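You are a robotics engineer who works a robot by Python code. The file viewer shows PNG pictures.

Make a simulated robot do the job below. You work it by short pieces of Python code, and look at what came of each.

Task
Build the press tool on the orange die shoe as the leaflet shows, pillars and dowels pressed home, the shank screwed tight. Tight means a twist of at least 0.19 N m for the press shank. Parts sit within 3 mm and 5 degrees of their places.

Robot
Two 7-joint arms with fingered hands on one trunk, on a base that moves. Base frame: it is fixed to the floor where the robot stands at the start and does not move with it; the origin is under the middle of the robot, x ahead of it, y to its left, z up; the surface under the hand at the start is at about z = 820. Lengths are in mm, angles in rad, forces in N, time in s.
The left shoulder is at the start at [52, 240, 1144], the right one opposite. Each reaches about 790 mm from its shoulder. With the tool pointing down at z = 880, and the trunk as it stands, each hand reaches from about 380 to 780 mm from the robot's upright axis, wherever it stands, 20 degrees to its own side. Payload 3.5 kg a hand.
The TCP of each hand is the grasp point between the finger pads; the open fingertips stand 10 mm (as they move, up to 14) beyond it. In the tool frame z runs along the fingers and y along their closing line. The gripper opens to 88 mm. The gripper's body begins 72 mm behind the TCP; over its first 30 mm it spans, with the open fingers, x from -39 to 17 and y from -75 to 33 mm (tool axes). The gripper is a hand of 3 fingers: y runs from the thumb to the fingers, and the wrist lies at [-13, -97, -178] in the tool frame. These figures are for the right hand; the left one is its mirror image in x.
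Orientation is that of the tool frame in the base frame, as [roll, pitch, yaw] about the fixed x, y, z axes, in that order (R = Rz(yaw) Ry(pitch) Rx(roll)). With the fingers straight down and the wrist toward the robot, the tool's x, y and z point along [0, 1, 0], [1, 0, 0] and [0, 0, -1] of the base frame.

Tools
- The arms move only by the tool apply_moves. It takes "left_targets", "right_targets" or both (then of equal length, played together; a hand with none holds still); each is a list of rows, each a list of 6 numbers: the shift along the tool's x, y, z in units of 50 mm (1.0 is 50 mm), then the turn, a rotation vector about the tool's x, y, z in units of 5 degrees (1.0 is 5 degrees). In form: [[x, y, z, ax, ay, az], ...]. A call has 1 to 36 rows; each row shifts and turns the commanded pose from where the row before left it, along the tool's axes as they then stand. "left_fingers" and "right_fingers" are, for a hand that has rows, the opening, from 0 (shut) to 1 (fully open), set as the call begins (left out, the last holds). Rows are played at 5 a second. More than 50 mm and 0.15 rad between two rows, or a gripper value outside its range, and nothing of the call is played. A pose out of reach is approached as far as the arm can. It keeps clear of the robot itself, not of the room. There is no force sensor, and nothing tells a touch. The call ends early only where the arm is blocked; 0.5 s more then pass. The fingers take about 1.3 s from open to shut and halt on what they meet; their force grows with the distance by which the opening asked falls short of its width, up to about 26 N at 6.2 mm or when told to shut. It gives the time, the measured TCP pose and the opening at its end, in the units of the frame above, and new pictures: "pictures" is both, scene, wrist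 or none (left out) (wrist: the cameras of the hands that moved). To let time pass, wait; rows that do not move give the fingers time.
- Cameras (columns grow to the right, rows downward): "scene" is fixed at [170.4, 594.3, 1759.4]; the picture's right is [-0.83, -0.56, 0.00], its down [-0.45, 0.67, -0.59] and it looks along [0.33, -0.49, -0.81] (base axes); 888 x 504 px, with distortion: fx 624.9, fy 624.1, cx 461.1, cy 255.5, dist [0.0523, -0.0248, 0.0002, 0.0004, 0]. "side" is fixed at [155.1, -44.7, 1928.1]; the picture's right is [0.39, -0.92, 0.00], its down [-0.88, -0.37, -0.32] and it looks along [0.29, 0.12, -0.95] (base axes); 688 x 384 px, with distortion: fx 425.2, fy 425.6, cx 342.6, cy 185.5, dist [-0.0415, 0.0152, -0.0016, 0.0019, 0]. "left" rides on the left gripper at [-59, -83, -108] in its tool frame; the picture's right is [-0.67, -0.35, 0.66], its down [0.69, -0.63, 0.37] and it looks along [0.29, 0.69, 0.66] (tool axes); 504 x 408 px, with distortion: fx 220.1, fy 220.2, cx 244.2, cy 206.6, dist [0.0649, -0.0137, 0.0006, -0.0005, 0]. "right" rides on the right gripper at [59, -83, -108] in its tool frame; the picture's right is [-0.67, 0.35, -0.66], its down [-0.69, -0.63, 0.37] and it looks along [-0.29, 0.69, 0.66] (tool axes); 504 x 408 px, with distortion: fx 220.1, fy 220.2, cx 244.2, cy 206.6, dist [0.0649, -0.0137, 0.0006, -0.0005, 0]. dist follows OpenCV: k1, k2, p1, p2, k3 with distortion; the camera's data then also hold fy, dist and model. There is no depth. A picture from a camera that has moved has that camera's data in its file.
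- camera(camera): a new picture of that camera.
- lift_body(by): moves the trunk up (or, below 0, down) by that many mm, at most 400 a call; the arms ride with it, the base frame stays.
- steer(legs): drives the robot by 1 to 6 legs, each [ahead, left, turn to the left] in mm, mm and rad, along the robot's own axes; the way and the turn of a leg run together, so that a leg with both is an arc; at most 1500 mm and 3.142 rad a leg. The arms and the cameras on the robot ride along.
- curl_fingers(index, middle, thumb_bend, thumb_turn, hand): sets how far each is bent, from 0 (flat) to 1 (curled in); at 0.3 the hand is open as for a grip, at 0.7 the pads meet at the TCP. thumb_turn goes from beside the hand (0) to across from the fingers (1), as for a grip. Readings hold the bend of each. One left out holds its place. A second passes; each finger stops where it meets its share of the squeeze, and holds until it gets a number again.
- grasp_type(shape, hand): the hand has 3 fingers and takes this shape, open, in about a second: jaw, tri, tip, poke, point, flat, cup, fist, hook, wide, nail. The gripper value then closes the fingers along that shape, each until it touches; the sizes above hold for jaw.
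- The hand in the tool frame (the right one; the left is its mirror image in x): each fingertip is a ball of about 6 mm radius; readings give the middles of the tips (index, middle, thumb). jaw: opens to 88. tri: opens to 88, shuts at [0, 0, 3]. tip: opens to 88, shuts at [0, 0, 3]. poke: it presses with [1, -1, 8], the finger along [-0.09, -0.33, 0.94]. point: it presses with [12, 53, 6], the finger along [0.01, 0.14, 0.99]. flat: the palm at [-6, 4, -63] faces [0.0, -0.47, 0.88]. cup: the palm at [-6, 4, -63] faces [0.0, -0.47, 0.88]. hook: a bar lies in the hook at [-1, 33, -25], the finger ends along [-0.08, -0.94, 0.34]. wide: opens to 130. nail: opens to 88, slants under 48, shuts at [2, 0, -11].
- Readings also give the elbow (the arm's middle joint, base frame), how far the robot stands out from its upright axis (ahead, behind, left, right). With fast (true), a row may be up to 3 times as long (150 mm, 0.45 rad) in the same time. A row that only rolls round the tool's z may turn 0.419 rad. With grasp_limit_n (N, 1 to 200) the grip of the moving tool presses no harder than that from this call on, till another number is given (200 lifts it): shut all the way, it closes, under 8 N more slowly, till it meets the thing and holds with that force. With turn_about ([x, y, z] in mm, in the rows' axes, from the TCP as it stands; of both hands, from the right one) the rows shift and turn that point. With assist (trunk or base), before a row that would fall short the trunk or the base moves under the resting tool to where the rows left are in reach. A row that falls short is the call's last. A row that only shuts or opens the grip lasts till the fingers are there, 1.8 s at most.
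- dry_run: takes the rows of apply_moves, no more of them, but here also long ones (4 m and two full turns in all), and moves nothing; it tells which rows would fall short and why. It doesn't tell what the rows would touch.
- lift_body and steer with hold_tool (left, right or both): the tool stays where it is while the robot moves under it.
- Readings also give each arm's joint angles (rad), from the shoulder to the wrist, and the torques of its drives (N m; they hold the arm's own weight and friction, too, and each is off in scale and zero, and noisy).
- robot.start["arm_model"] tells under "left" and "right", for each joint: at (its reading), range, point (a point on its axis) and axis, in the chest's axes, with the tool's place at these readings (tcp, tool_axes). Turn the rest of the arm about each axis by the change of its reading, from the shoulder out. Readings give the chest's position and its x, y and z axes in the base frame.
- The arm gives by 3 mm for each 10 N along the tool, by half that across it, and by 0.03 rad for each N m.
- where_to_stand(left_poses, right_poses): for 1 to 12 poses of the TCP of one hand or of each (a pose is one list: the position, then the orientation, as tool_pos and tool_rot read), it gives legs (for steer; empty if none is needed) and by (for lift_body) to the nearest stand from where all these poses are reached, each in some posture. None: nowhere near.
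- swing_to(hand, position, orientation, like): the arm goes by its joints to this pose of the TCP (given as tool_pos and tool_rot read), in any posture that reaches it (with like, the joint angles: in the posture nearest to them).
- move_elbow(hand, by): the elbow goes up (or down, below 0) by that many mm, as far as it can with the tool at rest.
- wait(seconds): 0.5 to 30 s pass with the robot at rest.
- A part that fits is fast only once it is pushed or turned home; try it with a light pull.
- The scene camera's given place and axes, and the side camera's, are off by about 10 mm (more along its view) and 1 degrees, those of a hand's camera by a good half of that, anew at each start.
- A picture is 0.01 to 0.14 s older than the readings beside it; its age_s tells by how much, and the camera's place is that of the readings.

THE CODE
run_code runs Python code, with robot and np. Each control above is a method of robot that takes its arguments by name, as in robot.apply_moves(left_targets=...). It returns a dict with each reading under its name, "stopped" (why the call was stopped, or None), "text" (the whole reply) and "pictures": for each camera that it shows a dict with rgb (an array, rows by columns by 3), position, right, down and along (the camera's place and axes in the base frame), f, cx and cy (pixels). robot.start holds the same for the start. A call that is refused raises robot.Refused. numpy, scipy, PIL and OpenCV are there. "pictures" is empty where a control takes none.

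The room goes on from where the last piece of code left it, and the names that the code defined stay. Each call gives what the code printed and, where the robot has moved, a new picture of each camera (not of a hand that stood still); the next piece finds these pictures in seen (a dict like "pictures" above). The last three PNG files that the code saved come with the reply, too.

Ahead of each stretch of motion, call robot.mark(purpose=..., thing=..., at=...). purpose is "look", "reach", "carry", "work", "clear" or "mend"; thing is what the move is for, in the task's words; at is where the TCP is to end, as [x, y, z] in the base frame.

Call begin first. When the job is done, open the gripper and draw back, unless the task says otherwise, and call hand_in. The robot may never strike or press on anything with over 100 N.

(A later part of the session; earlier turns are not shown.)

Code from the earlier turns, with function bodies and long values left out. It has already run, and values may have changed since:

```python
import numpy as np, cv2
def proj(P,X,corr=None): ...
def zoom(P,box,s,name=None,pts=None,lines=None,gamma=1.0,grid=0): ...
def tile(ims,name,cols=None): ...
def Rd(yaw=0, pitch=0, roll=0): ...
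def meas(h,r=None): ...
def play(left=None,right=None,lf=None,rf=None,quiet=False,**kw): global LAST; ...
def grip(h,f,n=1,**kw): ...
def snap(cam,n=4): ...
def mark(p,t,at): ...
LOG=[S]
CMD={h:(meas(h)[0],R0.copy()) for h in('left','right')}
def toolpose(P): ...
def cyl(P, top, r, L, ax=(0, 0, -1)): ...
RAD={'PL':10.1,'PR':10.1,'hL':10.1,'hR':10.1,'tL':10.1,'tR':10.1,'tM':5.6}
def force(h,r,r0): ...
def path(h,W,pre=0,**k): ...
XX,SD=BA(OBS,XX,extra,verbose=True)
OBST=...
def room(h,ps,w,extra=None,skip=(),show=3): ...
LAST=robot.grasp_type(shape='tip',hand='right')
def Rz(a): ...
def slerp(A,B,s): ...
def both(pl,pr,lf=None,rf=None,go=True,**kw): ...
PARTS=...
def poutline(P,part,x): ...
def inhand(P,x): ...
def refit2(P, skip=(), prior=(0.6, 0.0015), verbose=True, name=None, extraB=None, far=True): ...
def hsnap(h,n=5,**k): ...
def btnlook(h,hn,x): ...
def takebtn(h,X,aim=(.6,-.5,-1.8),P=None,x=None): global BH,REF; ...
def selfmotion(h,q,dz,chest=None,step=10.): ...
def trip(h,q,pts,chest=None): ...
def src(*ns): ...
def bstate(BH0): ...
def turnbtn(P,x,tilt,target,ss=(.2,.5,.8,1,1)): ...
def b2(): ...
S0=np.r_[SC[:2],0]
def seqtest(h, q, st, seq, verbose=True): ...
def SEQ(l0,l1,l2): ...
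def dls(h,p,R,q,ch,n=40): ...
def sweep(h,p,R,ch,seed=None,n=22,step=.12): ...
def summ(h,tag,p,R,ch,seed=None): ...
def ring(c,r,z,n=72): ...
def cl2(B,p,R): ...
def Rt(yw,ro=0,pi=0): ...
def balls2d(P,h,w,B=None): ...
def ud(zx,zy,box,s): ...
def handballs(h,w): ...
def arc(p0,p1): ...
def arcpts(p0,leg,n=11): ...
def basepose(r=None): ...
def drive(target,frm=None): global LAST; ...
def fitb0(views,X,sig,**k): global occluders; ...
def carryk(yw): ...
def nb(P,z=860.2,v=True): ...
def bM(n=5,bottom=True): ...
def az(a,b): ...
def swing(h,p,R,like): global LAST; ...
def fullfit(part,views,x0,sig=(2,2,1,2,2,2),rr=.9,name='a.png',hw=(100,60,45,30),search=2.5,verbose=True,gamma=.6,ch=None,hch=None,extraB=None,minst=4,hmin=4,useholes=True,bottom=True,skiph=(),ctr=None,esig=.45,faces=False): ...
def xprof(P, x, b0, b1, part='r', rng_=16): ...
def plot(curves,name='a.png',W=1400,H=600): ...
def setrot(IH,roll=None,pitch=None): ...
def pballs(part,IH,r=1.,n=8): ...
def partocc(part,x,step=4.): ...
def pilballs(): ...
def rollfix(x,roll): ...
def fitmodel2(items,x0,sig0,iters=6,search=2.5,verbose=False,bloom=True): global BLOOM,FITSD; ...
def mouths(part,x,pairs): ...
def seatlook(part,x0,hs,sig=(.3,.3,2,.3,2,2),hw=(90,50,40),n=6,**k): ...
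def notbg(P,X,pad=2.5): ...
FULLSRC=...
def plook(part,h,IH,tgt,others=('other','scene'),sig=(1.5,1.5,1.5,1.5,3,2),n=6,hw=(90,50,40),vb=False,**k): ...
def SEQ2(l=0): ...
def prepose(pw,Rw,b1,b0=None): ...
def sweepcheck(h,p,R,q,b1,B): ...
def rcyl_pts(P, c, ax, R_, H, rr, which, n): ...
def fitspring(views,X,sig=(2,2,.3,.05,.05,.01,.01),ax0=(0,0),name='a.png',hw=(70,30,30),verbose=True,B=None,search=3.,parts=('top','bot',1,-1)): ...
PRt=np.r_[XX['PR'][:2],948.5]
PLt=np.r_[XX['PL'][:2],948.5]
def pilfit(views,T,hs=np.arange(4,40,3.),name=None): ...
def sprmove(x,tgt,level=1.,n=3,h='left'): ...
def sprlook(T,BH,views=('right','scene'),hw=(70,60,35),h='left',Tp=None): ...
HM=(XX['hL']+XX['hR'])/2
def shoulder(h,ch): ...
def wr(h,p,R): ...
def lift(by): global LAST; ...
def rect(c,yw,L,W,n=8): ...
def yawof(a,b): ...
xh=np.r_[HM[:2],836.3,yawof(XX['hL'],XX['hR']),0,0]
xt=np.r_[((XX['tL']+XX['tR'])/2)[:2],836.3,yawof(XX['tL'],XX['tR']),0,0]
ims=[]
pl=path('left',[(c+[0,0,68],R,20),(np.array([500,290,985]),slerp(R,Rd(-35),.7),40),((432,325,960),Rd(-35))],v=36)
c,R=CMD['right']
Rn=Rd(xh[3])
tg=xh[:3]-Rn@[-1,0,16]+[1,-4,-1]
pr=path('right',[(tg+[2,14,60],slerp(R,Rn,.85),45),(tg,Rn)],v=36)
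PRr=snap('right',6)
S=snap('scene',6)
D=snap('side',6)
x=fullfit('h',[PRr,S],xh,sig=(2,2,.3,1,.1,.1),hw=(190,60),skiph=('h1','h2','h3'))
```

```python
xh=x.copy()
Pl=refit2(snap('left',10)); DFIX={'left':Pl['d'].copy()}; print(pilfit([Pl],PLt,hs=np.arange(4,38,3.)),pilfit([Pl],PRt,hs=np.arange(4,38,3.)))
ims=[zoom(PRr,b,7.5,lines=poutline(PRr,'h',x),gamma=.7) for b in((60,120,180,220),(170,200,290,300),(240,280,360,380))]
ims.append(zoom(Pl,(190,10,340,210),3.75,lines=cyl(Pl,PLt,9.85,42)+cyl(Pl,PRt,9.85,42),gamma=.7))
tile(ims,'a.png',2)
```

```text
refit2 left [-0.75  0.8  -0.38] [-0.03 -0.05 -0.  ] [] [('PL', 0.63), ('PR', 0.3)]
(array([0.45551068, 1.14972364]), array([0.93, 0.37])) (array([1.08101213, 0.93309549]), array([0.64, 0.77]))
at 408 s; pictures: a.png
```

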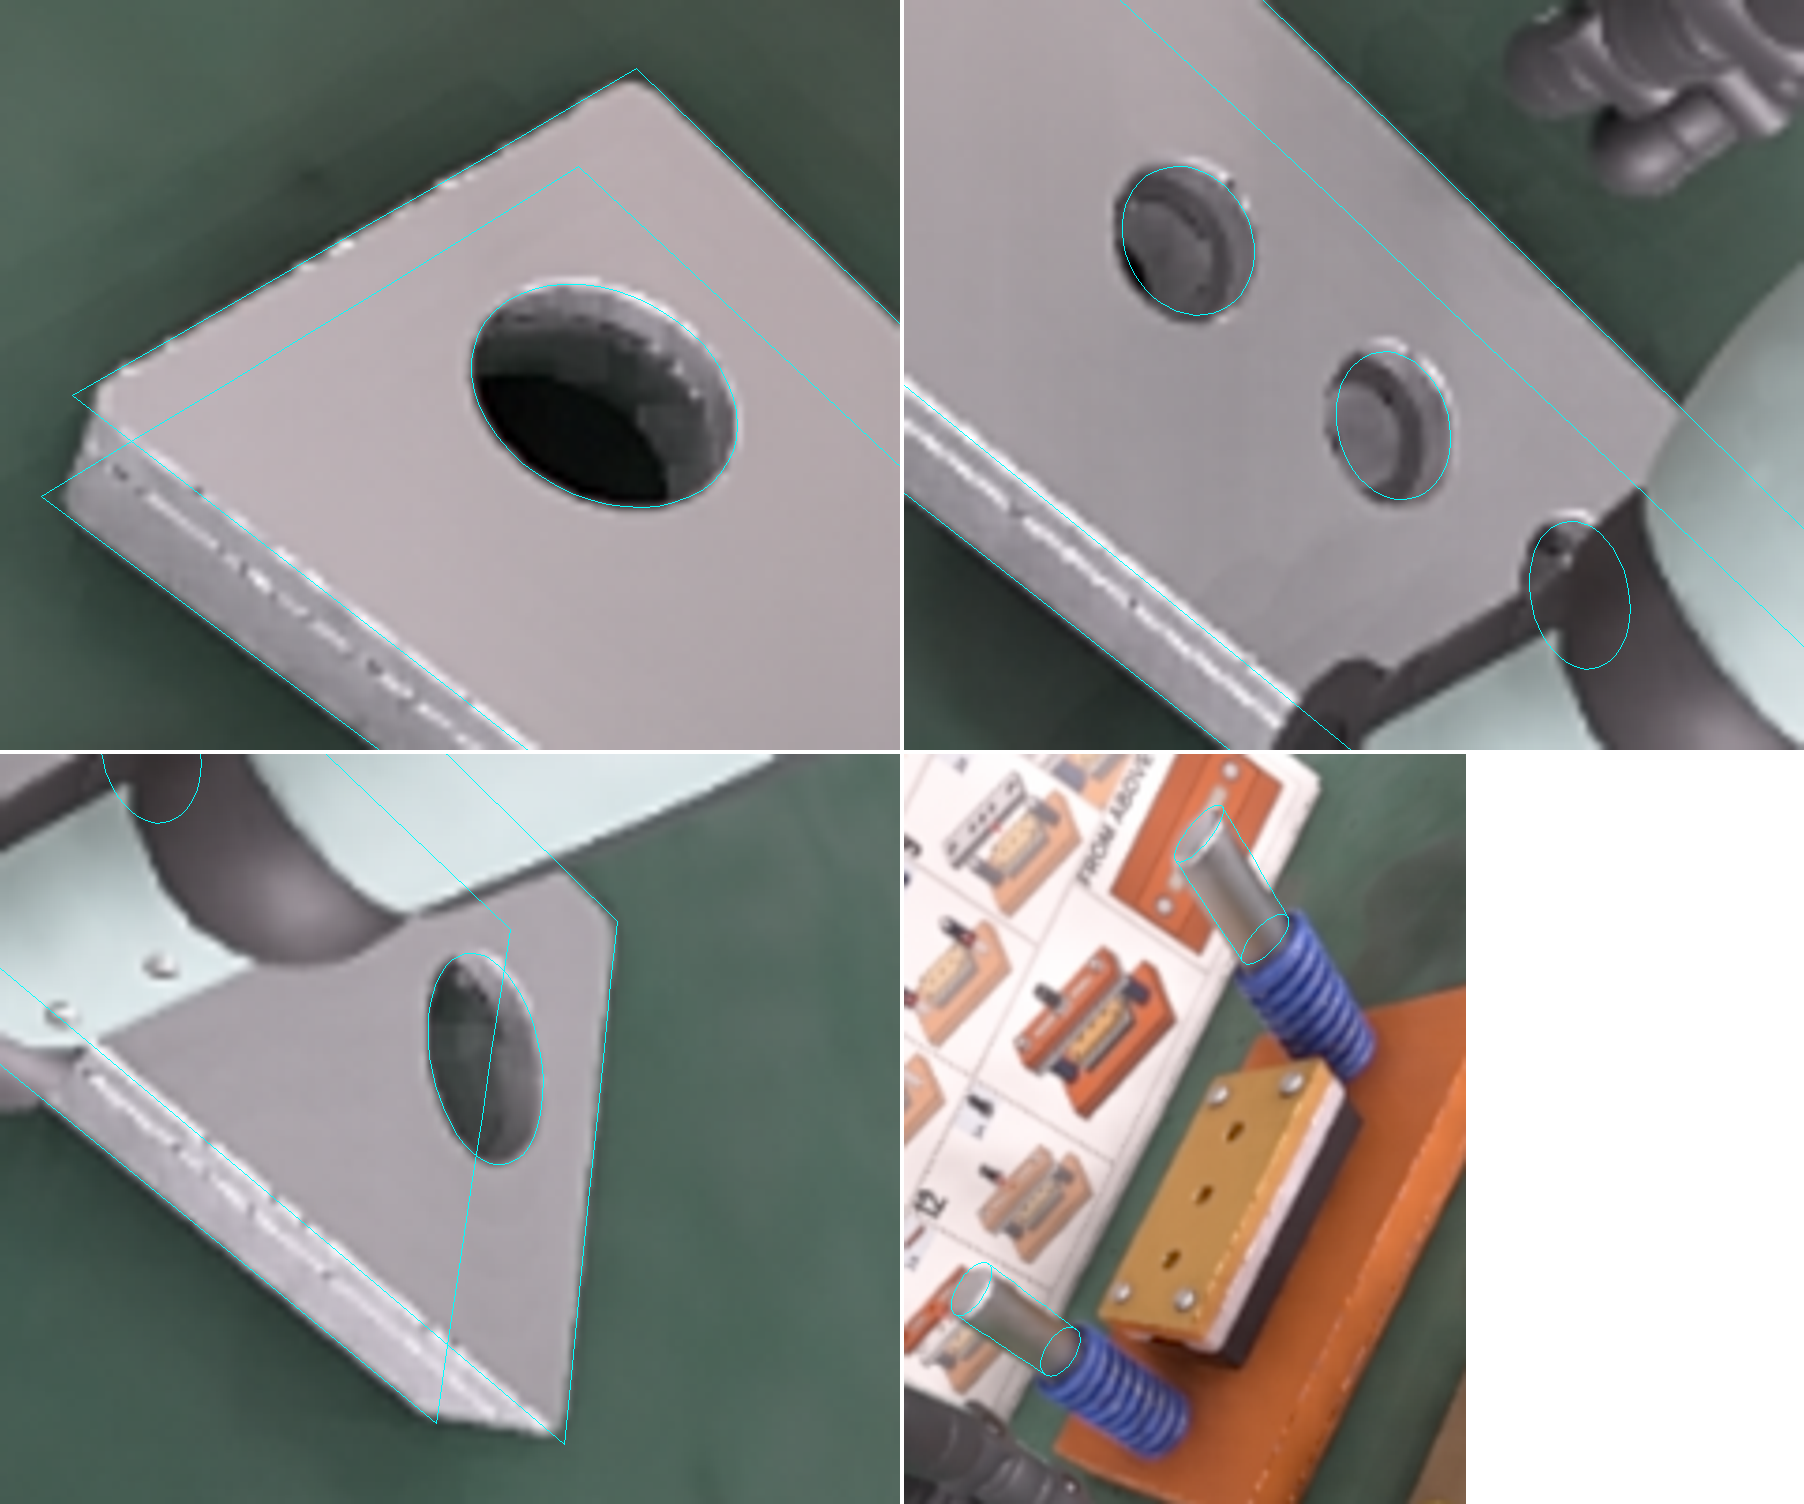

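```python
DFIX={}
for k in('h1','h2','h3'): PARTS['h']['holes'][k]=(*PARTS['h']['holes'][k][:2],7.6)
t,Q=toolpose(PRr); dt=Q@(inhand(PRr,xh)[0]-np.array([-1,0,-4.8])); c,R=CMD['right']
r=play(right=[(c+np.r_[dt[:2],dt[2]*.35],R),(c+np.r_[dt[:2],dt[2]*.75],R),(c+dt,R)],rf=.76)
PRr=snap('right',4); x=fullfit('h',[PRr],xh,sig=(2,2,.2,1,.1,.1),name=None,skiph=('h1','h2','h3')); b_=inhand(PRr,x)[0]; print(b_); R00=LAST
if abs(b_[0]+1)<2 and abs(b_[1])<2.5 and -7.5<b_[2]<-2.5:
    r=grip('right',0,1,grasp_limit_n=20); mark('carry','punch holder',np.r_[S0[:2],960])
    for k in('hL','hR','h1','h2','h3'): RAD.pop(k,None)
    c,R=CMD['right']; r=play(right=[(c+[0,0,z],R) for z in(4,10,17)]); print('F',force('right',LAST,R00))
    PRr=snap('right',6); S=snap('scene',6); D=snap('side',6); t,Q=toolpose(PRr)
    x=fullfit('h',[PRr,S,D],np.r_[t+Q@b_,xh[3:]],sig=(2,2,2,2,3,3),hw=(190,60,50),skiph=('h1','h2','h3'),search=4); IH=inhand(PRr,x); print(IH[0],FITSD.round(2))
```

```text
right t 409.4 pos [ 420.6 -131.3  832.6] meas-cmd [-2.   4.4 -0.9] rot err deg [ 0.63  0.35 -0.2 ] w 69.8 tips [[4.8, 39.0, 4.0], [-9.1, 38.8, 3.4], [-0.4, -40.1, 2.9]]
   q [0.726, 1.009, -1.206, 1.66, 0.691, -0.962, 1.529] tau [10.33, 5.35, 5.58, 2.53, -0.3, -0.04, 0.08] elb [119.6, -285.3, 1140.8] chest [-56.1, 191.2, 1261.8]
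h fit [ 421.1  -132.46  836.32   -7.63   -0.06   -0.07] [('ri', 125)]
[-0.71516179  0.62214732 -3.70620653]
right t 410.7 pos [ 420.4 -130.8  831.1] meas-cmd [-2.2  4.9 -2.4] rot err deg [ 0.63  0.35 -0.2 ] w 51.8 tips [[4.6, 31.5, 2.4], [-8.2, 33.3, 3.3], [0.4, -31.2, 3.0]]
   q [0.726, 1.007, -1.206, 1.658, 0.689, -0.96, 1.527] tau [10.48, 5.85, 5.23, 2.93, -0.13, 0.0, 0.07] elb [118.4, -287.8, 1140.7] chest [-55.9, 191.2, 1261.8]
right t 411.9 pos [ 418.6 -131.1  848.7] meas-cmd [-4.   4.6 -1.8] rot err deg [ 0.63  0.35 -0.2 ] w 22.8 tips [[3.8, 7.9, -0.6], [-8.5, 14.8, 0.6], [2.9, 0.9, -3.5]]
   q [0.742, 1.038, -1.196, 1.705, 0.731, -0.993, 1.527] tau [10.9, 5.34, 5.44, 2.21, -0.23, 0.04, 0.01] elb [115.1, -294.2, 1151.4] chest [-56.5, 191.6, 1261.8]
F [-0.4 -0.1  0.5]
h fit [ 418.81 -132.94  851.61   -8.39    1.1     9.11] [('ri', 52), ('sc', 56), ('si', 75)]
[-1.39963686 -0.83215586 -2.8713894 ] [0.16 0.15 0.22 0.12 0.18 0.57]
at 413 s; pictures: scene, right, side, a.png
```

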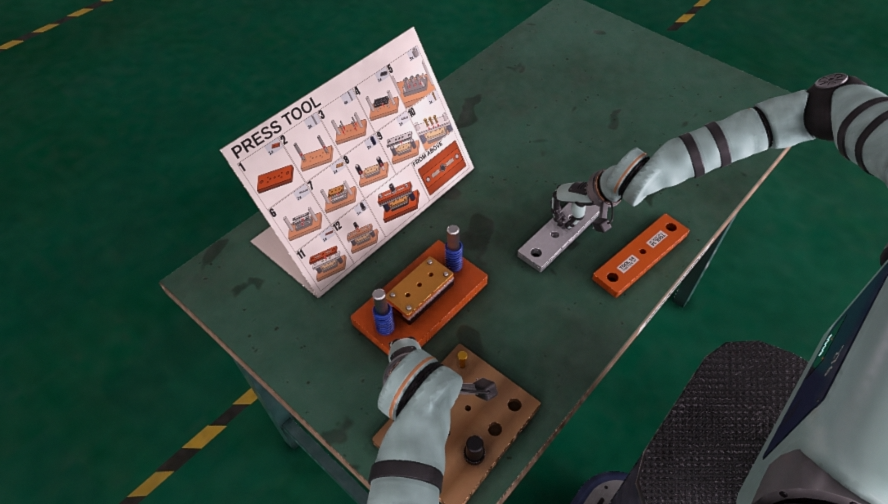

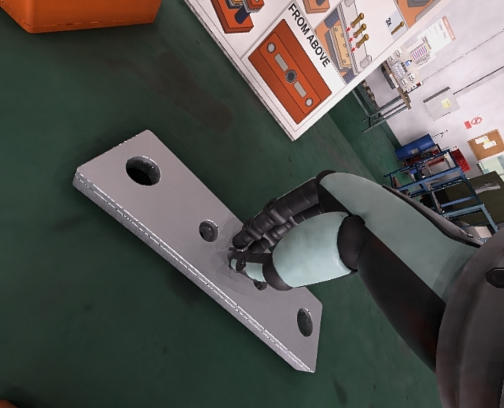

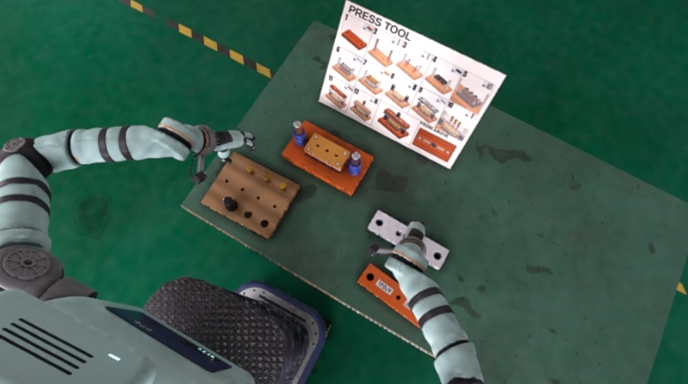

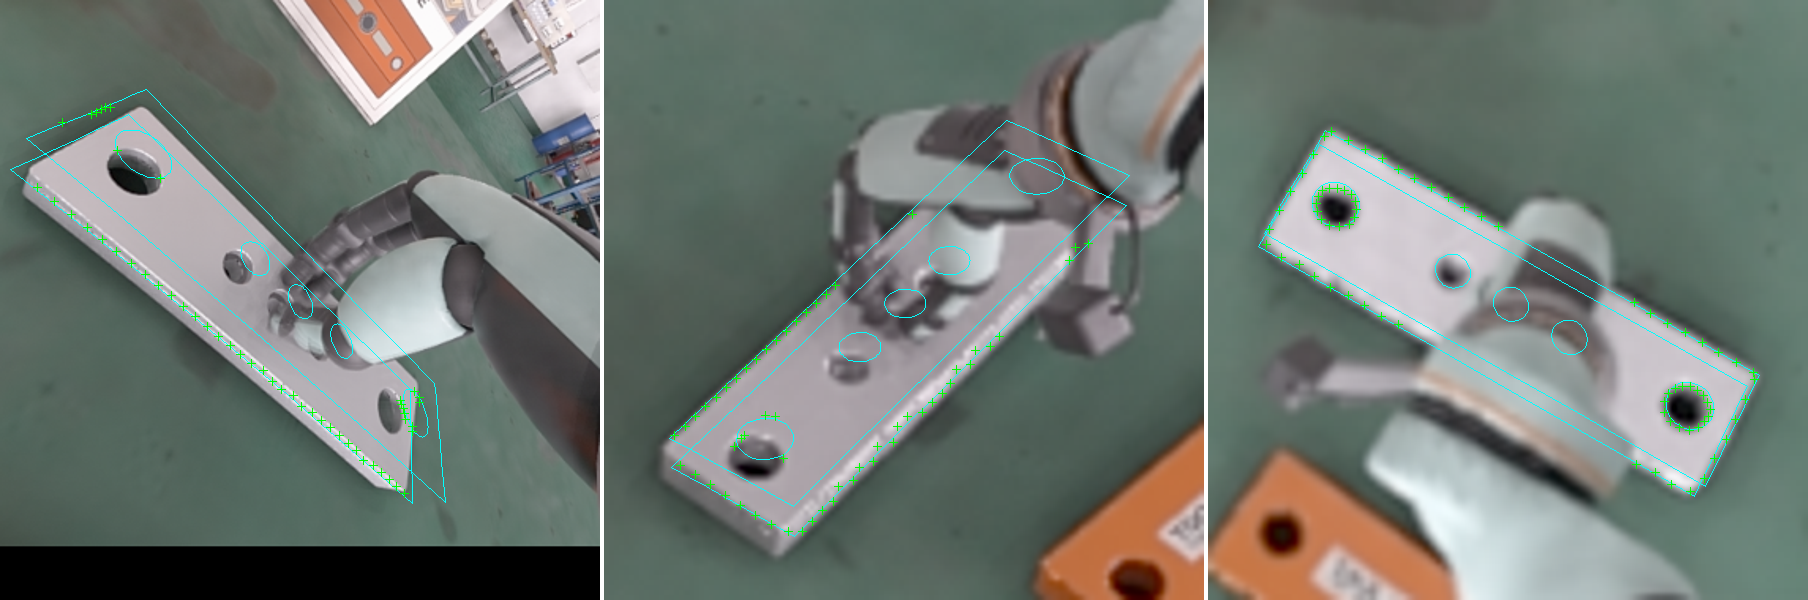

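```python
x=fullfit('h',[PRr,S,D],xh,sig=(2,2,.3,1,.1,.1),hw=(190,60,50),skiph=('h1','h2','h3'),search=4); print(x-xh, inhand(PRr,x)[0]); xh1=x
print(type(LOG),len(LOG),type(LOG[-1]), (LOG[-1].keys() if isinstance(LOG[-1],dict) else [type(a) for a in LOG[-1]]))
print(LAST['text'])
```

```text
h fit [ 420.51 -133.9   836.29   -8.76   -0.15   -0.03] [('ri', 160), ('sc', 69), ('si', 73)]
[-0.30203988 -1.82481069  0.44243732 -1.20065178 -0.09592025 -0.00120497] [-2.27250484  1.08677293 12.42303989]
<class 'list'> 236 <class 'dict'> dict_keys(['stopped', 'text', 't', 'left_tool_pos', 'left_tool_rot', 'left_gripper_width', 'left_shape', 'left_bend', 'left_fingertips', 'left_joint angles', 'left_joint torques', 'left_elbow', 'right_tool_pos', 'right_tool_rot', 'right_gripper_width', 'right_shape', 'right_bend', 'right_fingertips', 'right_joint angles', 'right_joint torques', 'right_elbow', "right joints allow a turn about the tool's z of", 'trunk travel left (down, up)', 'robot x, y, heading', 'stands out', 'chest position', 'chest axes', 'pictures'])
t: 411.9
left_tool_pos: [428.8, 324.7, 962.3]
left_tool_rot: [3.14, 0.004, 0.955]
left_gripper_width: 45.4
left_shape: jaw
left_bend: [0.49, 0.49, 0.51, 1.0]
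left_fingertips: [[-4.2, 29.9, 3.8], [9.1, 28.4, 4.3], [0.0, -28.8, 2.7]]
left_joint angles: [0.702, 1.031, -0.857, 2.018, 1.154, -1.192, 0.904]
left_joint torques: [10.9, 5.11, 5.61, 1.65, 0.02, 0.38, 0.0]
left_elbow: [202.2, 632.9, 1151.7]
right_tool_pos: [418.6, -131.1, 848.7]
right_tool_rot: [-3.134, -0.01, 1.434]
right_gripper_width: 22.8
right_shape: jaw
right_bend: [0.71, 0.64, 0.86, 1.0]
right_fingertips: [[3.8, 7.9, -0.6], [-8.5, 14.8, 0.6], [2.9, 0.9, -3.5]]
right_joint angles: [0.742, 1.038, -1.196, 1.705, 0.731, -0.993, 1.527]
right_joint torques: [10.9, 5.34, 5.44, 2.21, -0.23, 0.04, 0.01]
right_elbow: [115.1, -294.2, 1151.4]
right joints allow a turn about the tool's z of: [2.269, -0.524]
trunk travel left (down, up): [-337.0, 117.0]
robot x, y, heading: [-42.5, 188.4, -0.096]
stands out: [539.0, 262.0, 537.0, 530.0]
chest position: [-56.5, 191.6, 1261.8]
chest axes: [[0.9945, -0.0963, -0.0403], [0.0964, 0.9953, -0.0002], [0.0402, -0.0037, 0.9992]]
at 413 s; pictures: a.png
```

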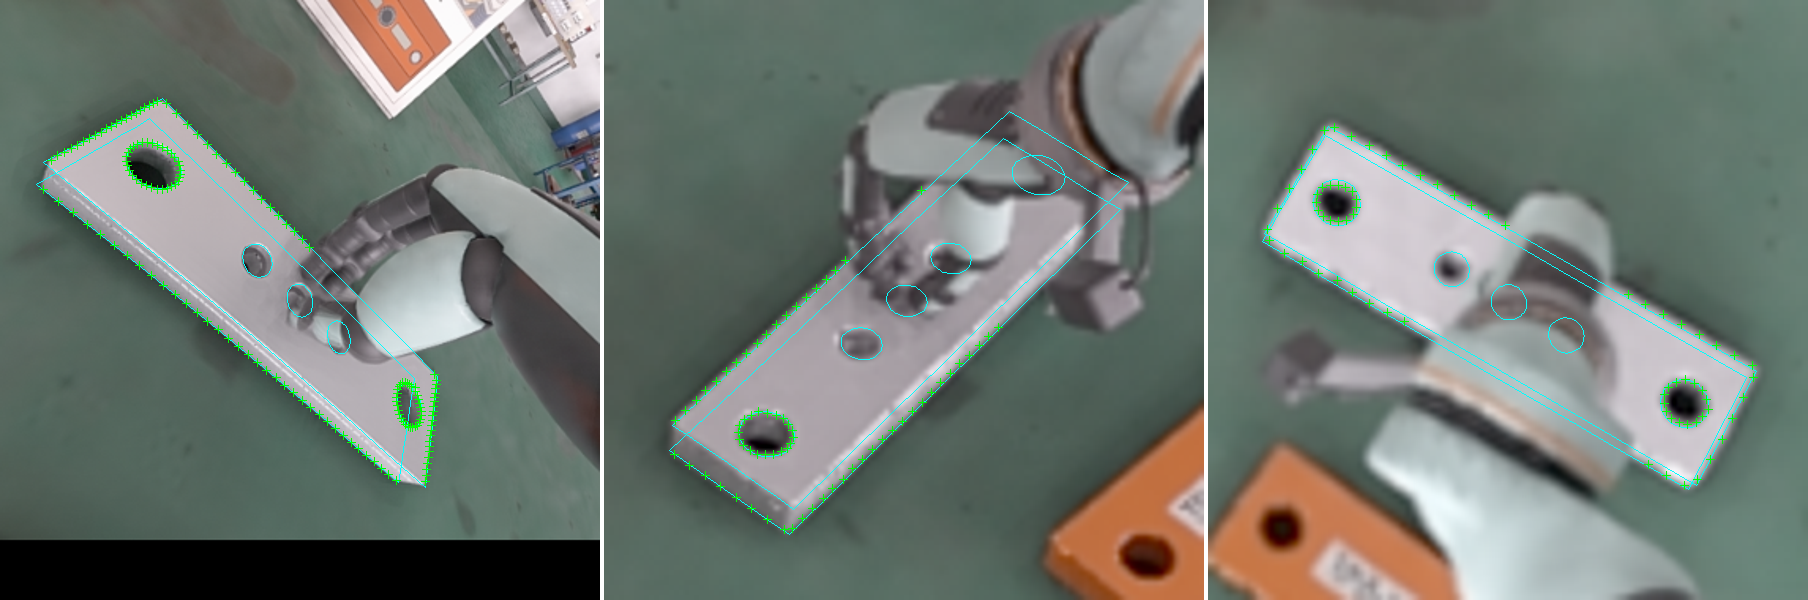

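```python
for i in range(1,len(LOG)):
    a,b=LOG[i-1],LOG[i]
    for h in('left','right'):
        w=b[h+'_gripper_width']
        if 48<w<57 and b[h+'_shape']=='jaw' and max(b[h+'_bend'][:3])>.42 and (np.abs(np.array(a[h+'_tool_pos'])-b[h+'_tool_pos']).max()>2 or abs(a[h+'_gripper_width']-w)>1):
            print(i,b['t'],h,b[h+'_tool_pos'],w,b[h+'_bend'],b[h+'_fingertips'],'dF',force(h,b,a))
for b in LOG[-4:]: print(b['t'],b['right_tool_pos'],b['right_gripper_width'],b['right_bend'],b['right_fingertips'],b['right_joint torques'])
```

```text
203 355.2 left [718.5, 298.5, 829.1] 55.2 [0.47, 0.48, 0.43, 0.99] [[-5.6, 31.2, 3.7], [9.0, 31.3, 3.3], [0.6, -37.1, 3.0]] dF [-0.6 -0.5  1.2]
204 356.2 left [717.4, 306.0, 844.9] 48.7 [0.49, 0.49, 0.47, 0.99] [[-4.1, 28.9, 2.0], [10.0, 29.1, 3.7], [-0.6, -33.8, 3.3]] dF [ 0.7  1.1 -8.5]
205 360.7 left [553.1, 143.3, 897.0] 48.5 [0.49, 0.49, 0.47, 0.99] [[-4.8, 28.7, 2.8], [8.8, 29.0, 3.2], [-0.6, -33.8, 3.3]] dF [-6.9  4.7  0. ]
206 361.5 left [554.2, 145.1, 892.6] 48.5 [0.49, 0.49, 0.47, 0.99] [[-4.8, 28.7, 2.8], [8.8, 29.0, 3.2], [-0.6, -33.8, 3.3]] dF [-0.4  0.1  0.5]
208 363.6 left [555.4, 145.4, 886.9] 48.5 [0.49, 0.49, 0.47, 1.0] [[-4.8, 28.7, 2.8], [8.8, 29.0, 3.2], [-0.6, -33.8, 3.3]] dF [ 0.  -1.  -0.6]
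209 364.8 left [554.6, 144.4, 879.8] 48.5 [0.49, 0.49, 0.47, 1.0] [[-4.8, 28.7, 2.8], [8.8, 29.0, 3.2], [-0.6, -33.8, 3.3]] dF [-0.2  0.1  3. ]
223 393.6 left [514.3, 345.8, 898.3] 55.1 [0.45, 0.45, 0.45, 1.0] [[-5.1, 33.4, 3.3], [9.1, 32.9, 3.7], [-0.4, -34.2, 2.6]] dF [ 2.6 -0.5 -2.6]
234 410.7 right [420.4, -130.8, 831.1] 51.8 [0.46, 0.45, 0.47, 0.99] [[4.6, 31.5, 2.4], [-8.2, 33.3, 3.3], [0.4, -31.2, 3.0]] dF [ 2.2 -0.1 -1.9]
408.4 [420.3, -130.2, 848.7] 79.8 [0.34, 0.35, 0.33, 0.98] [[5.2, 45.7, 3.7], [-8.6, 44.5, 2.8], [-0.2, -45.6, 3.1]] [10.28, 5.36, 5.79, 2.68, -0.38, -0.06, 0.09]
409.4 [420.6, -131.3, 832.6] 69.8 [0.4, 0.4, 0.37, 0.98] [[4.8, 39.0, 4.0], [-9.1, 38.8, 3.4], [-0.4, -40.1, 2.9]] [10.33, 5.35, 5.58, 2.53, -0.3, -0.04, 0.08]
410.7 [420.4, -130.8, 831.1] 51.8 [0.46, 0.45, 0.47, 0.99] [[4.6, 31.5, 2.4], [-8.2, 33.3, 3.3], [0.4, -31.2, 3.0]] [10.48, 5.85, 5.23, 2.93, -0.13, 0.0, 0.07]
411.9 [418.6, -131.1, 848.7] 22.8 [0.71, 0.64, 0.86, 1.0] [[3.8, 7.9, -0.6], [-8.5, 14.8, 0.6], [2.9, 0.9, -3.5]] [10.9, 5.34, 5.44, 2.21, -0.23, 0.04, 0.01]
at 413 s; pictures: none, as the robot has not moved
```

```python
for i in range(1,len(LOG)):
    a,b=LOG[i-1],LOG[i]
    for h in('left','right'):
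        w=b[h+'_gripper_width']
        if 44<w<72 and b[h+'_shape'] in('jaw','tri') and b['t']>150 and b['t']<372 and (np.abs(np.array(a[h+'_tool_pos'])-b[h+'_tool_pos']).max()>2 or abs(a[h+'_gripper_width']-w)>1):
            print(i,b['t'],h,b[h+'_tool_pos'],w,b[h+'_bend'][:3],b[h+'_fingertips'],'dF',force(h,b,a),np.round(b[h+'_joint torques'],1))
print([round(b['t']) for b in LOG])
```

```text
123 201.3 right [420.0, 81.6, 831.6] 47.4 [0.46, 0.46, 0.52] [[5.3, 32.2, 3.4], [-8.8, 31.4, 2.4], [1.2, -30.4, 2.6]] dF [-0.8 -0.2 -0.6] [12.5  3.7  5.2 -0.4 -0.5 -0.   0.1]
124 205.5 right [550.1, 144.8, 898.7] 46.9 [0.46, 0.46, 0.52] [[5.3, 32.2, 3.4], [-8.8, 31.4, 2.4], [1.2, -30.4, 2.6]] dF [ 0.6  0.7 -9.2] [17.8  6.   5.9 -1.7 -1.  -0.3  0.1]
125 206.3 right [552.5, 147.1, 896.2] 46.9 [0.46, 0.46, 0.52] [[5.3, 32.2, 3.4], [-8.8, 31.4, 2.4], [1.2, -30.4, 2.6]] dF [ 0.1 -0.7  0.7] [17.5  5.   6.2 -1.9 -0.9 -0.4  0.1]
126 207.2 right [552.0, 146.9, 891.0] 47.2 [0.46, 0.46, 0.52] [[3.7, 31.3, 4.2], [-8.8, 31.4, 2.4], [1.2, -30.4, 2.6]] dF [-0.1  0.6 -1.1] [17.9  6.1  6.1 -1.7 -1.1 -0.3  0.2]
127 208.3 right [551.3, 145.9, 873.7] 47.2 [0.46, 0.46, 0.52] [[3.7, 31.3, 4.2], [-8.8, 31.4, 2.4], [0.3, -30.6, 3.1]] dF [ 0.1 -0.7  1. ] [17.7  5.3  6.  -1.4 -1.  -0.4  0.1]
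128 209.8 right [550.8, 146.7, 858.0] 46.9 [0.46, 0.46, 0.52] [[3.7, 31.3, 4.2], [-8.8, 31.4, 2.4], [0.4, -31.0, 3.0]] dF [1.  0.8 8.2] [13.4  3.3  4.4 -0.7 -0.1  0.   0. ]
201 352.7 left [721.8, 300.8, 850.4] 67.3 [0.39, 0.4, 0.4] [[-5.3, 38.7, 4.7], [9.7, 38.5, 3.3], [-0.8, -38.7, 2.9]] dF [1.  1.4 0.7] [11.7  9.8  4.2  2.   0.4  0.2  0. ]
202 353.9 left [719.2, 299.6, 828.5] 67.2 [0.39, 0.4, 0.4] [[-5.3, 38.7, 4.7], [9.7, 38.5, 3.3], [-0.8, -38.7, 2.9]] dF [ 0.  -0.8  2.2] [ 9.6  9.8  3.8  2.   0.1  0.  -0. ]
203 355.2 left [718.5, 298.5, 829.1] 55.2 [0.47, 0.48, 0.43] [[-5.6, 31.2, 3.7], [9.0, 31.3, 3.3], [0.6, -37.1, 3.0]] dF [-0.6 -0.5  1.2] [ 9.2 10.   3.2  1.6 -0.2 -0.  -0. ]
204 356.2 left [717.4, 306.0, 844.9] 48.7 [0.49, 0.49, 0.47] [[-4.1, 28.9, 2.0], [10.0, 29.1, 3.7], [-0.6, -33.8, 3.3]] dF [ 0.7  1.1 -8.5] [13.9 11.1  5.9  2.5  1.   0.5  0. ]
205 360.7 left [553.1, 143.3, 897.0] 48.5 [0.49, 0.49, 0.47] [[-4.8, 28.7, 2.8], [8.8, 29.0, 3.2], [-0.6, -33.8, 3.3]] dF [-6.9  4.7  0. ] [14.   5.8  7.6  1.4 -0.8 -0.3  0. ]
206 361.5 left [554.2, 145.1, 892.6] 48.5 [0.49, 0.49, 0.47] [[-4.8, 28.7, 2.8], [8.8, 29.0, 3.2], [-0.6, -33.8, 3.3]] dF [-0.4  0.1  0.5] [14.2  4.8  7.1  1.2 -0.7 -0.4  0.1]
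208 363.6 left [555.4, 145.4, 886.9] 48.5 [0.49, 0.49, 0.47] [[-4.8, 28.7, 2.8], [8.8, 29.0, 3.2], [-0.6, -33.8, 3.3]] dF [ 0.  -1.  -0.6] [13.7  5.9  7.1  1.4 -0.8 -0.6  0.1]
209 364.8 left [554.6, 144.4, 879.8] 48.5 [0.49, 0.49, 0.47] [[-4.8, 28.7, 2.8], [8.8, 29.0, 3.2], [-0.6, -33.8, 3.3]] dF [-0.2  0.1  3. ] [12.3  5.9  6.3  1.1 -0.6 -0.3 -0. ]
210 367.2 left [556.1, 144.5, 880.2] 69.4 [0.39, 0.39, 0.38] [[-5.1, 39.5, 3.9], [9.0, 40.6, 3.9], [-0.2, -40.7, 3.0]] dF [0.3 1.2 2.6] [11.5  4.4  5.6  1.1 -0.3 -0.1  0. ]
211 371.4 left [863.9, 311.6, 893.5] 69.4 [0.39, 0.39, 0.38] [[-5.8, 40.1, 3.8], [9.0, 40.6, 3.9], [-0.2, -40.7, 3.0]] dF [ 0.6 -0.2 -5. ] [14.   8.5  4.   1.5  0.1  0.4 -0. ]
[0, 3, 4, 7, 10, 11, 13, 14, 14, 15, 16, 17, 18, 20, 23, 25, 28, 28, 30, 31, 32, 34, 35, 36, 38, 39, 40, 41, 43, 46, 47, 50, 52, 53, 55, 57, 58, 60, 62, 65, 66, 67, 68, 69, 69, 71, 71, 72, 73, 74, 76, 77, 78, 79, 80, 81, 81, 84, 85, 86, 90, 91, 92, 94, 98, 99, 100, 101, 103, 111, 112, 114, 114, 115, 117, 119, 120, 124, 125, 127, 128, 130, 131, 133, 135, 136, 138, 138, 139, 141, 142, 144, 145, 149, 151, 152, 152, 153, 154, 157, 159, 161, 162, 164, 166, 167, 171, 171, 174, 177, 178, 179, 180, 183, 184, 186, 187, 188, 191, 192, 196, 198, 199, 201, 206, 206, 207, 208, 210, 215, 217, 218, 220, 221, 226, 226, 227, 227, 228, 229, 231, 235, 236, 237, 240, 244, 245, 246, 247, 248, 248, 249, 250, 250, 252, 254, 254, 256, 258, 260, 261, 262, 264, 267, 273, 275, 276, 278, 283, 284, 285, 286, 286, 288, 291, 305, 306, 306, 308, 309, 313, 314, 315, 316, 318, 320, 321, 323, 324, 325, 329, 330, 332, 333, 338, 339, 340, 340, 341, 343, 347, 353, 354, 355, 356, 361, 362, 362, 364, 365, 367, 371, 373, 374, 375, 380, 381, 381, 382, 384, 385, 386, 387, 394, 395, 396, 397, 400, 401, 402, 405, 406, 408, 409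, 411, 412]
at 413 s; pictures: none, as the robot has not moved
```

```python
mark('mend','punch holder',np.r_[xh1[:2],829.7])
t,Q=toolpose(PRr); c,R=CMD['right']; pm,Qm=meas('right')
dR=Rd(xh1[3])@Qm.T; Rn=dR@R; tg=c+(xh1[:3]-Rd(xh1[3])@[-1,0,-6.4]-t)
ps=[(np.r_[(c+(tg-c)*s)[:2],c[2]+z],slerp(R,Rn,s)) for s,z in((.3,3),(.6,4),(.9,3),(1,0))]+[(np.r_[tg[:2],c[2]+(tg[2]-c[2])*s],Rn) for s in(.3,.65,.9,1)]
r=play(right=ps,rf=.78)
PRr=snap('right',4); x=fullfit('h',[PRr],xh1,sig=(2,2,.2,1,.1,.1),hw=(190,),skiph=('h1','h2','h3')); b_=inhand(PRr,x)[0]; print(b_); R00=LAST; print(force('right',LAST,LOG[-4]))
```

```text
right t 414.5 pos [ 421.2 -133.9  829.5] meas-cmd [-2.3  3.  -2.1] rot err deg [ 0.51  0.32 -0.25] w 69.2 tips [[5.8, 40.0, 2.7], [-11.0, 41.4, 4.4], [0.2, -40.8, 3.5]]
   q [0.712, 0.998, -1.192, 1.655, 0.67, -0.986, 1.548] tau [10.27, 5.51, 5.63, 2.49, -0.35, 0.01, 0.05] elb [114.9, -286.9, 1138.9] chest [-56.1, 191.2, 1261.8]
h fit [ 421.03 -133.31  836.     -8.68   -0.     -0.06] [('ri', 127)]
[-0.2133494  -0.06494891 -5.94029446]
[-0.3  0.   0.1]
at 414 s; pictures: scene, right, side, a.png
```

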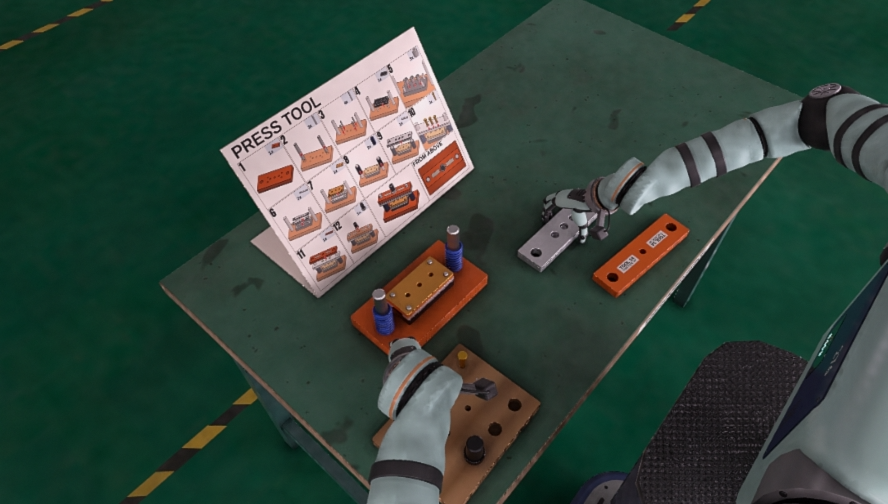

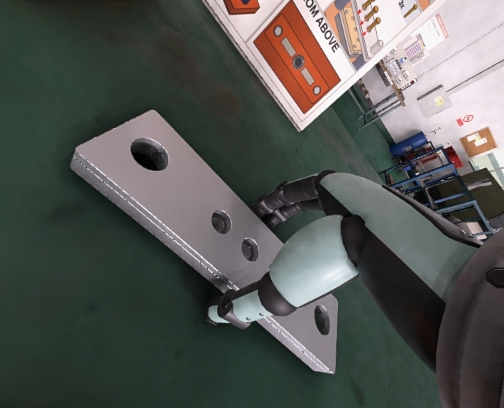

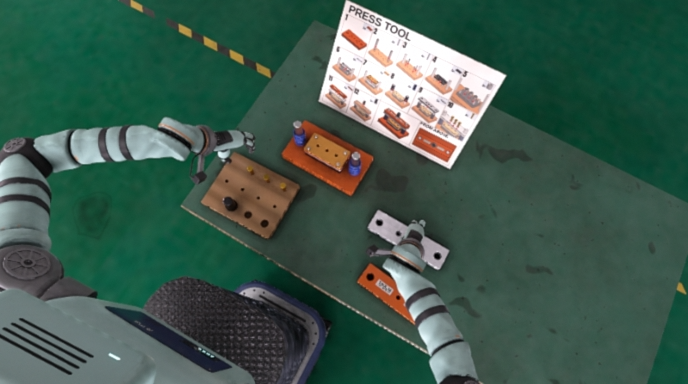

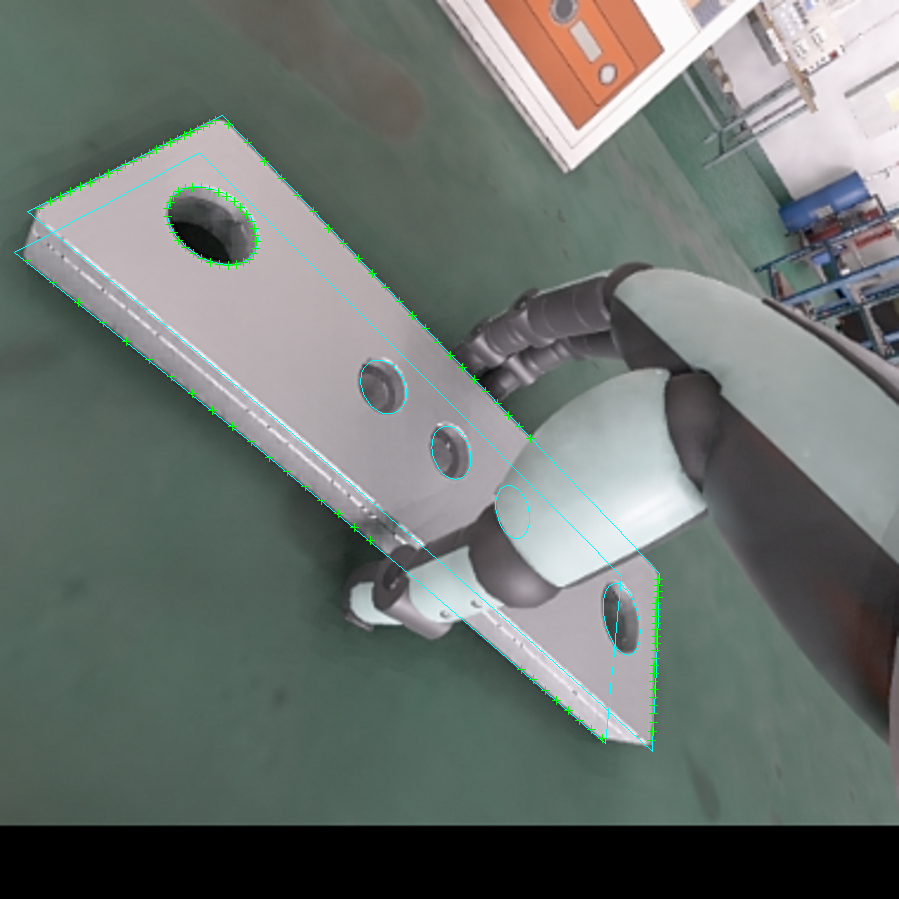

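```python
r=grip('right',0,6,grasp_limit_n=200); print(r['right_bend'],force('right',LAST,R00))
PRr=snap('right',4); x=fullfit('h',[PRr],xh1,sig=(2,2,.5,1,1,1),hw=(190,),skiph=('h1','h2','h3')); b_=inhand(PRr,x)[0]; print(b_)
zoom(PRr,(170,170,340,340),5,name='b.png',gamma=.6)
```

```text
right t 416.9 pos [ 422.3 -134.2  830.1] meas-cmd [-1.2  2.7 -1.5] rot err deg [ 0.52  0.32 -0.37] w 45.5 tips [[7.1, 30.5, 3.0], [-8.8, 31.2, 2.7], [0.2, -30.6, 2.8]]
   q [0.714, 0.998, -1.192, 1.655, 0.672, -0.986, 1.548] tau [9.62, 5.05, 4.8, 3.29, 0.0, 0.15, 0.01] elb [115.1, -285.5, 1141.9] chest [-55.5, 191.0, 1261.8]
[0.48, 0.47, 0.51, 1.0] [ 2.9 -1.  -0.9]
h fit [ 421.48 -133.71  836.28   -8.66   -0.02   -0.16] [('ri', 132)]
[ 0.12434519 -0.80336307 -5.81655903]
at 417 s; pictures: scene, right, side, a.png, b.png
```

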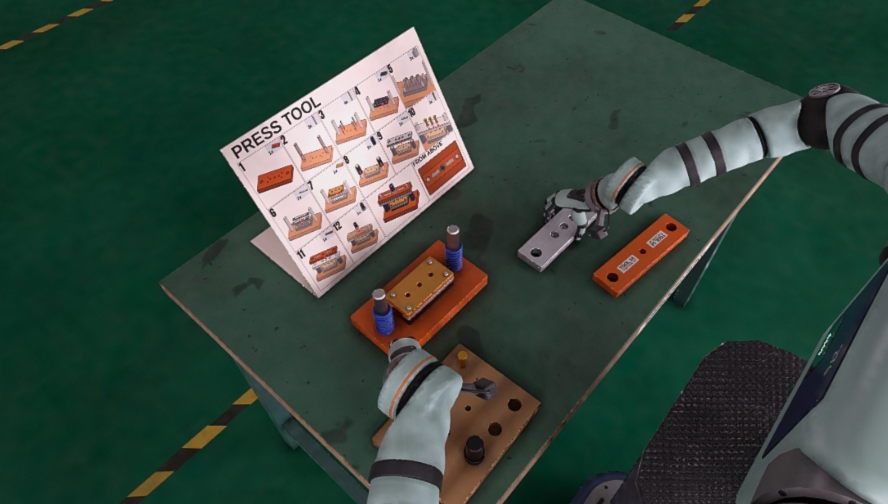

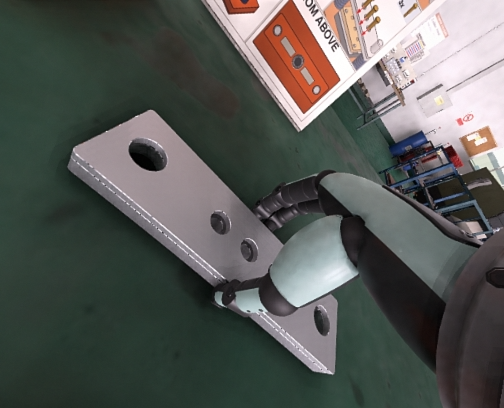

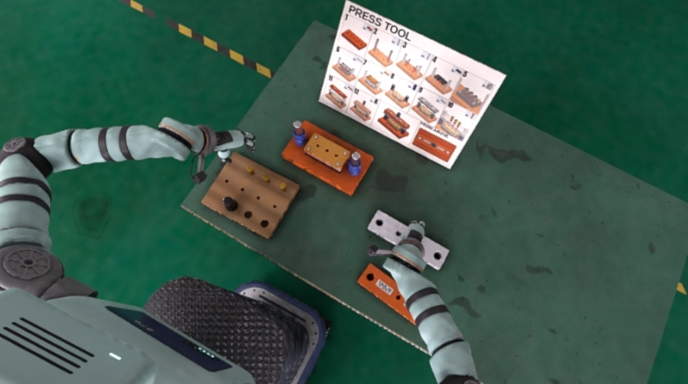

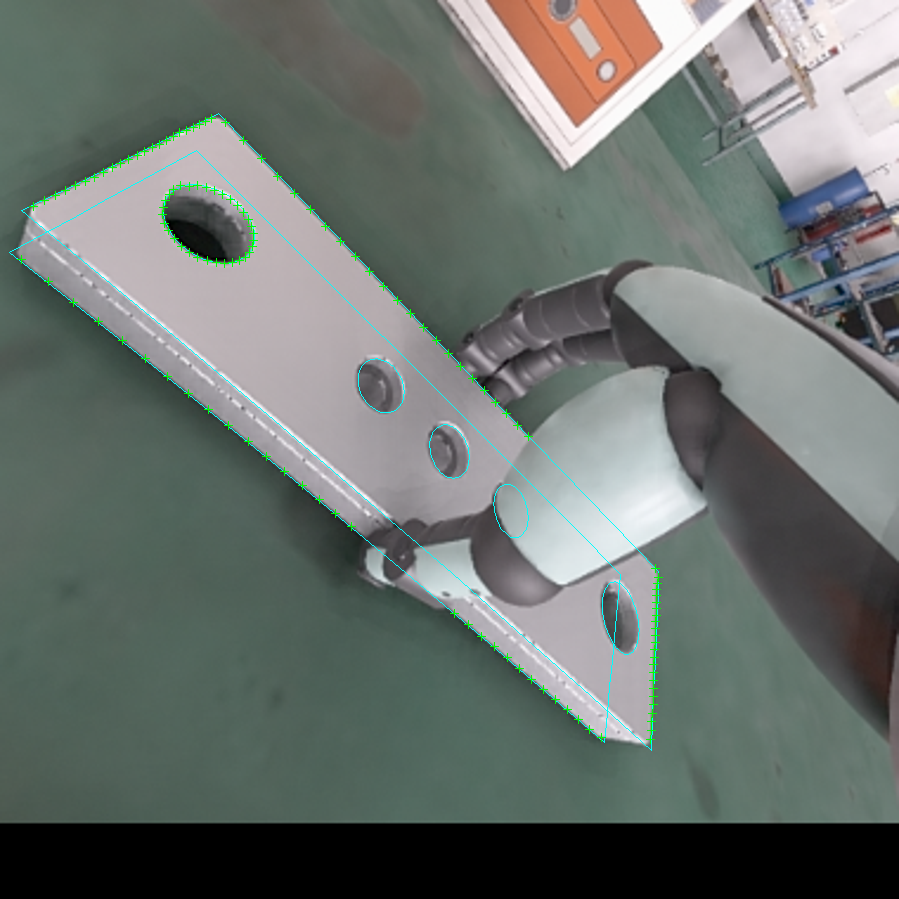

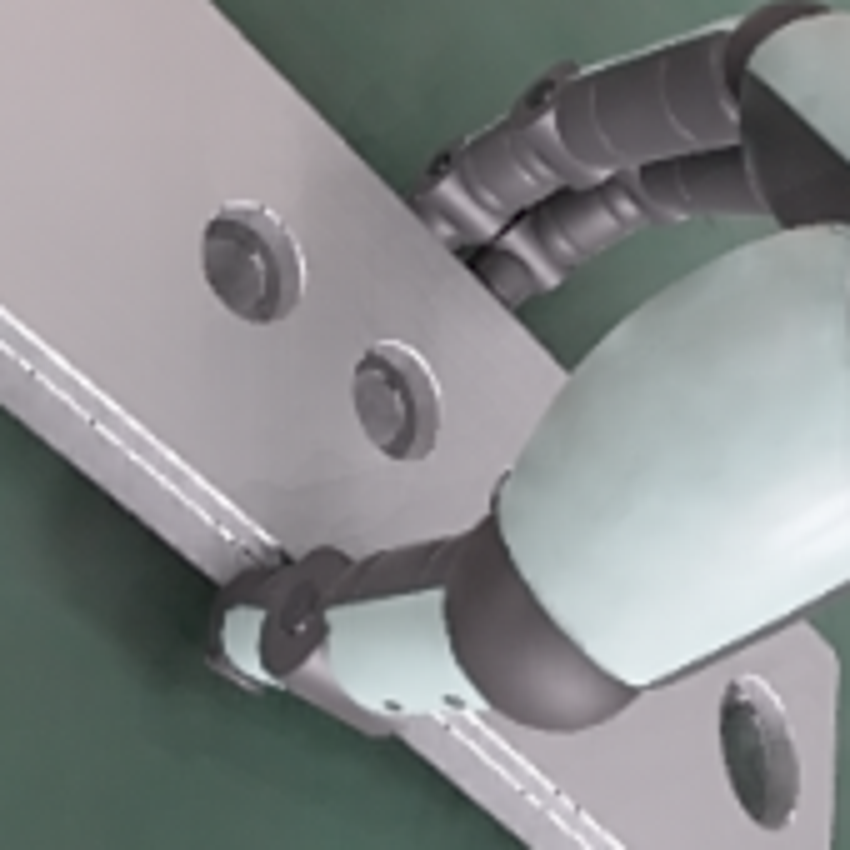

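```python
mark('carry','punch holder',np.r_[S0[:2],960]); R01=LAST
c,R=CMD['right']; r=play(right=[(c+[0,0,z],R) for z in(1.5,3.5,6,8.5,11,13)]); print('F',force('right',LAST,R00),LAST['right_bend'])
PRr=snap('right',6); S=snap('scene',6); D=snap('side',6); t,Q=toolpose(PRr)
if LAST['right_gripper_width']>40:
    x=fullfit('h',[PRr,S,D],np.r_[t+Q@b_+[0,0,-1],xh1[3:]],sig=(2,2,2,2,3,3),hw=(190,60,50),skiph=('h1','h2','h3'),search=4); IH=inhand(PRr,x); print(IH[0],FITSD.round(2))
```

```text
right t 418.6 pos [ 421.9 -135.1  842.5] meas-cmd [-1.6  1.8 -2.1] rot err deg [ 0.51  0.32 -0.25] w 43.1 tips [[6.0, 29.1, 3.4], [-8.8, 31.2, 2.7], [0.4, -32.0, 3.2]]
   q [0.721, 1.023, -1.182, 1.695, 0.698, -1.014, 1.552] tau [15.81, 6.77, 10.21, 3.77, -1.17, 0.26, 0.14] elb [110.9, -290.5, 1144.8] chest [-54.1, 189.4, 1261.5]
F [ -0.9  -0.2 -11.8] [0.48, 0.48, 0.51, 1.0]
h fit [ 420.45 -134.02  846.68   -8.07   -1.66   -0.3 ] [('ri', 132), ('sc', 70), ('si', 75)]
[ 0.44953892 -1.50152084 -4.43888026] [0.08 0.04 0.08 0.05 0.06 0.16]
at 419 s; pictures: scene, right, side, a.png
```

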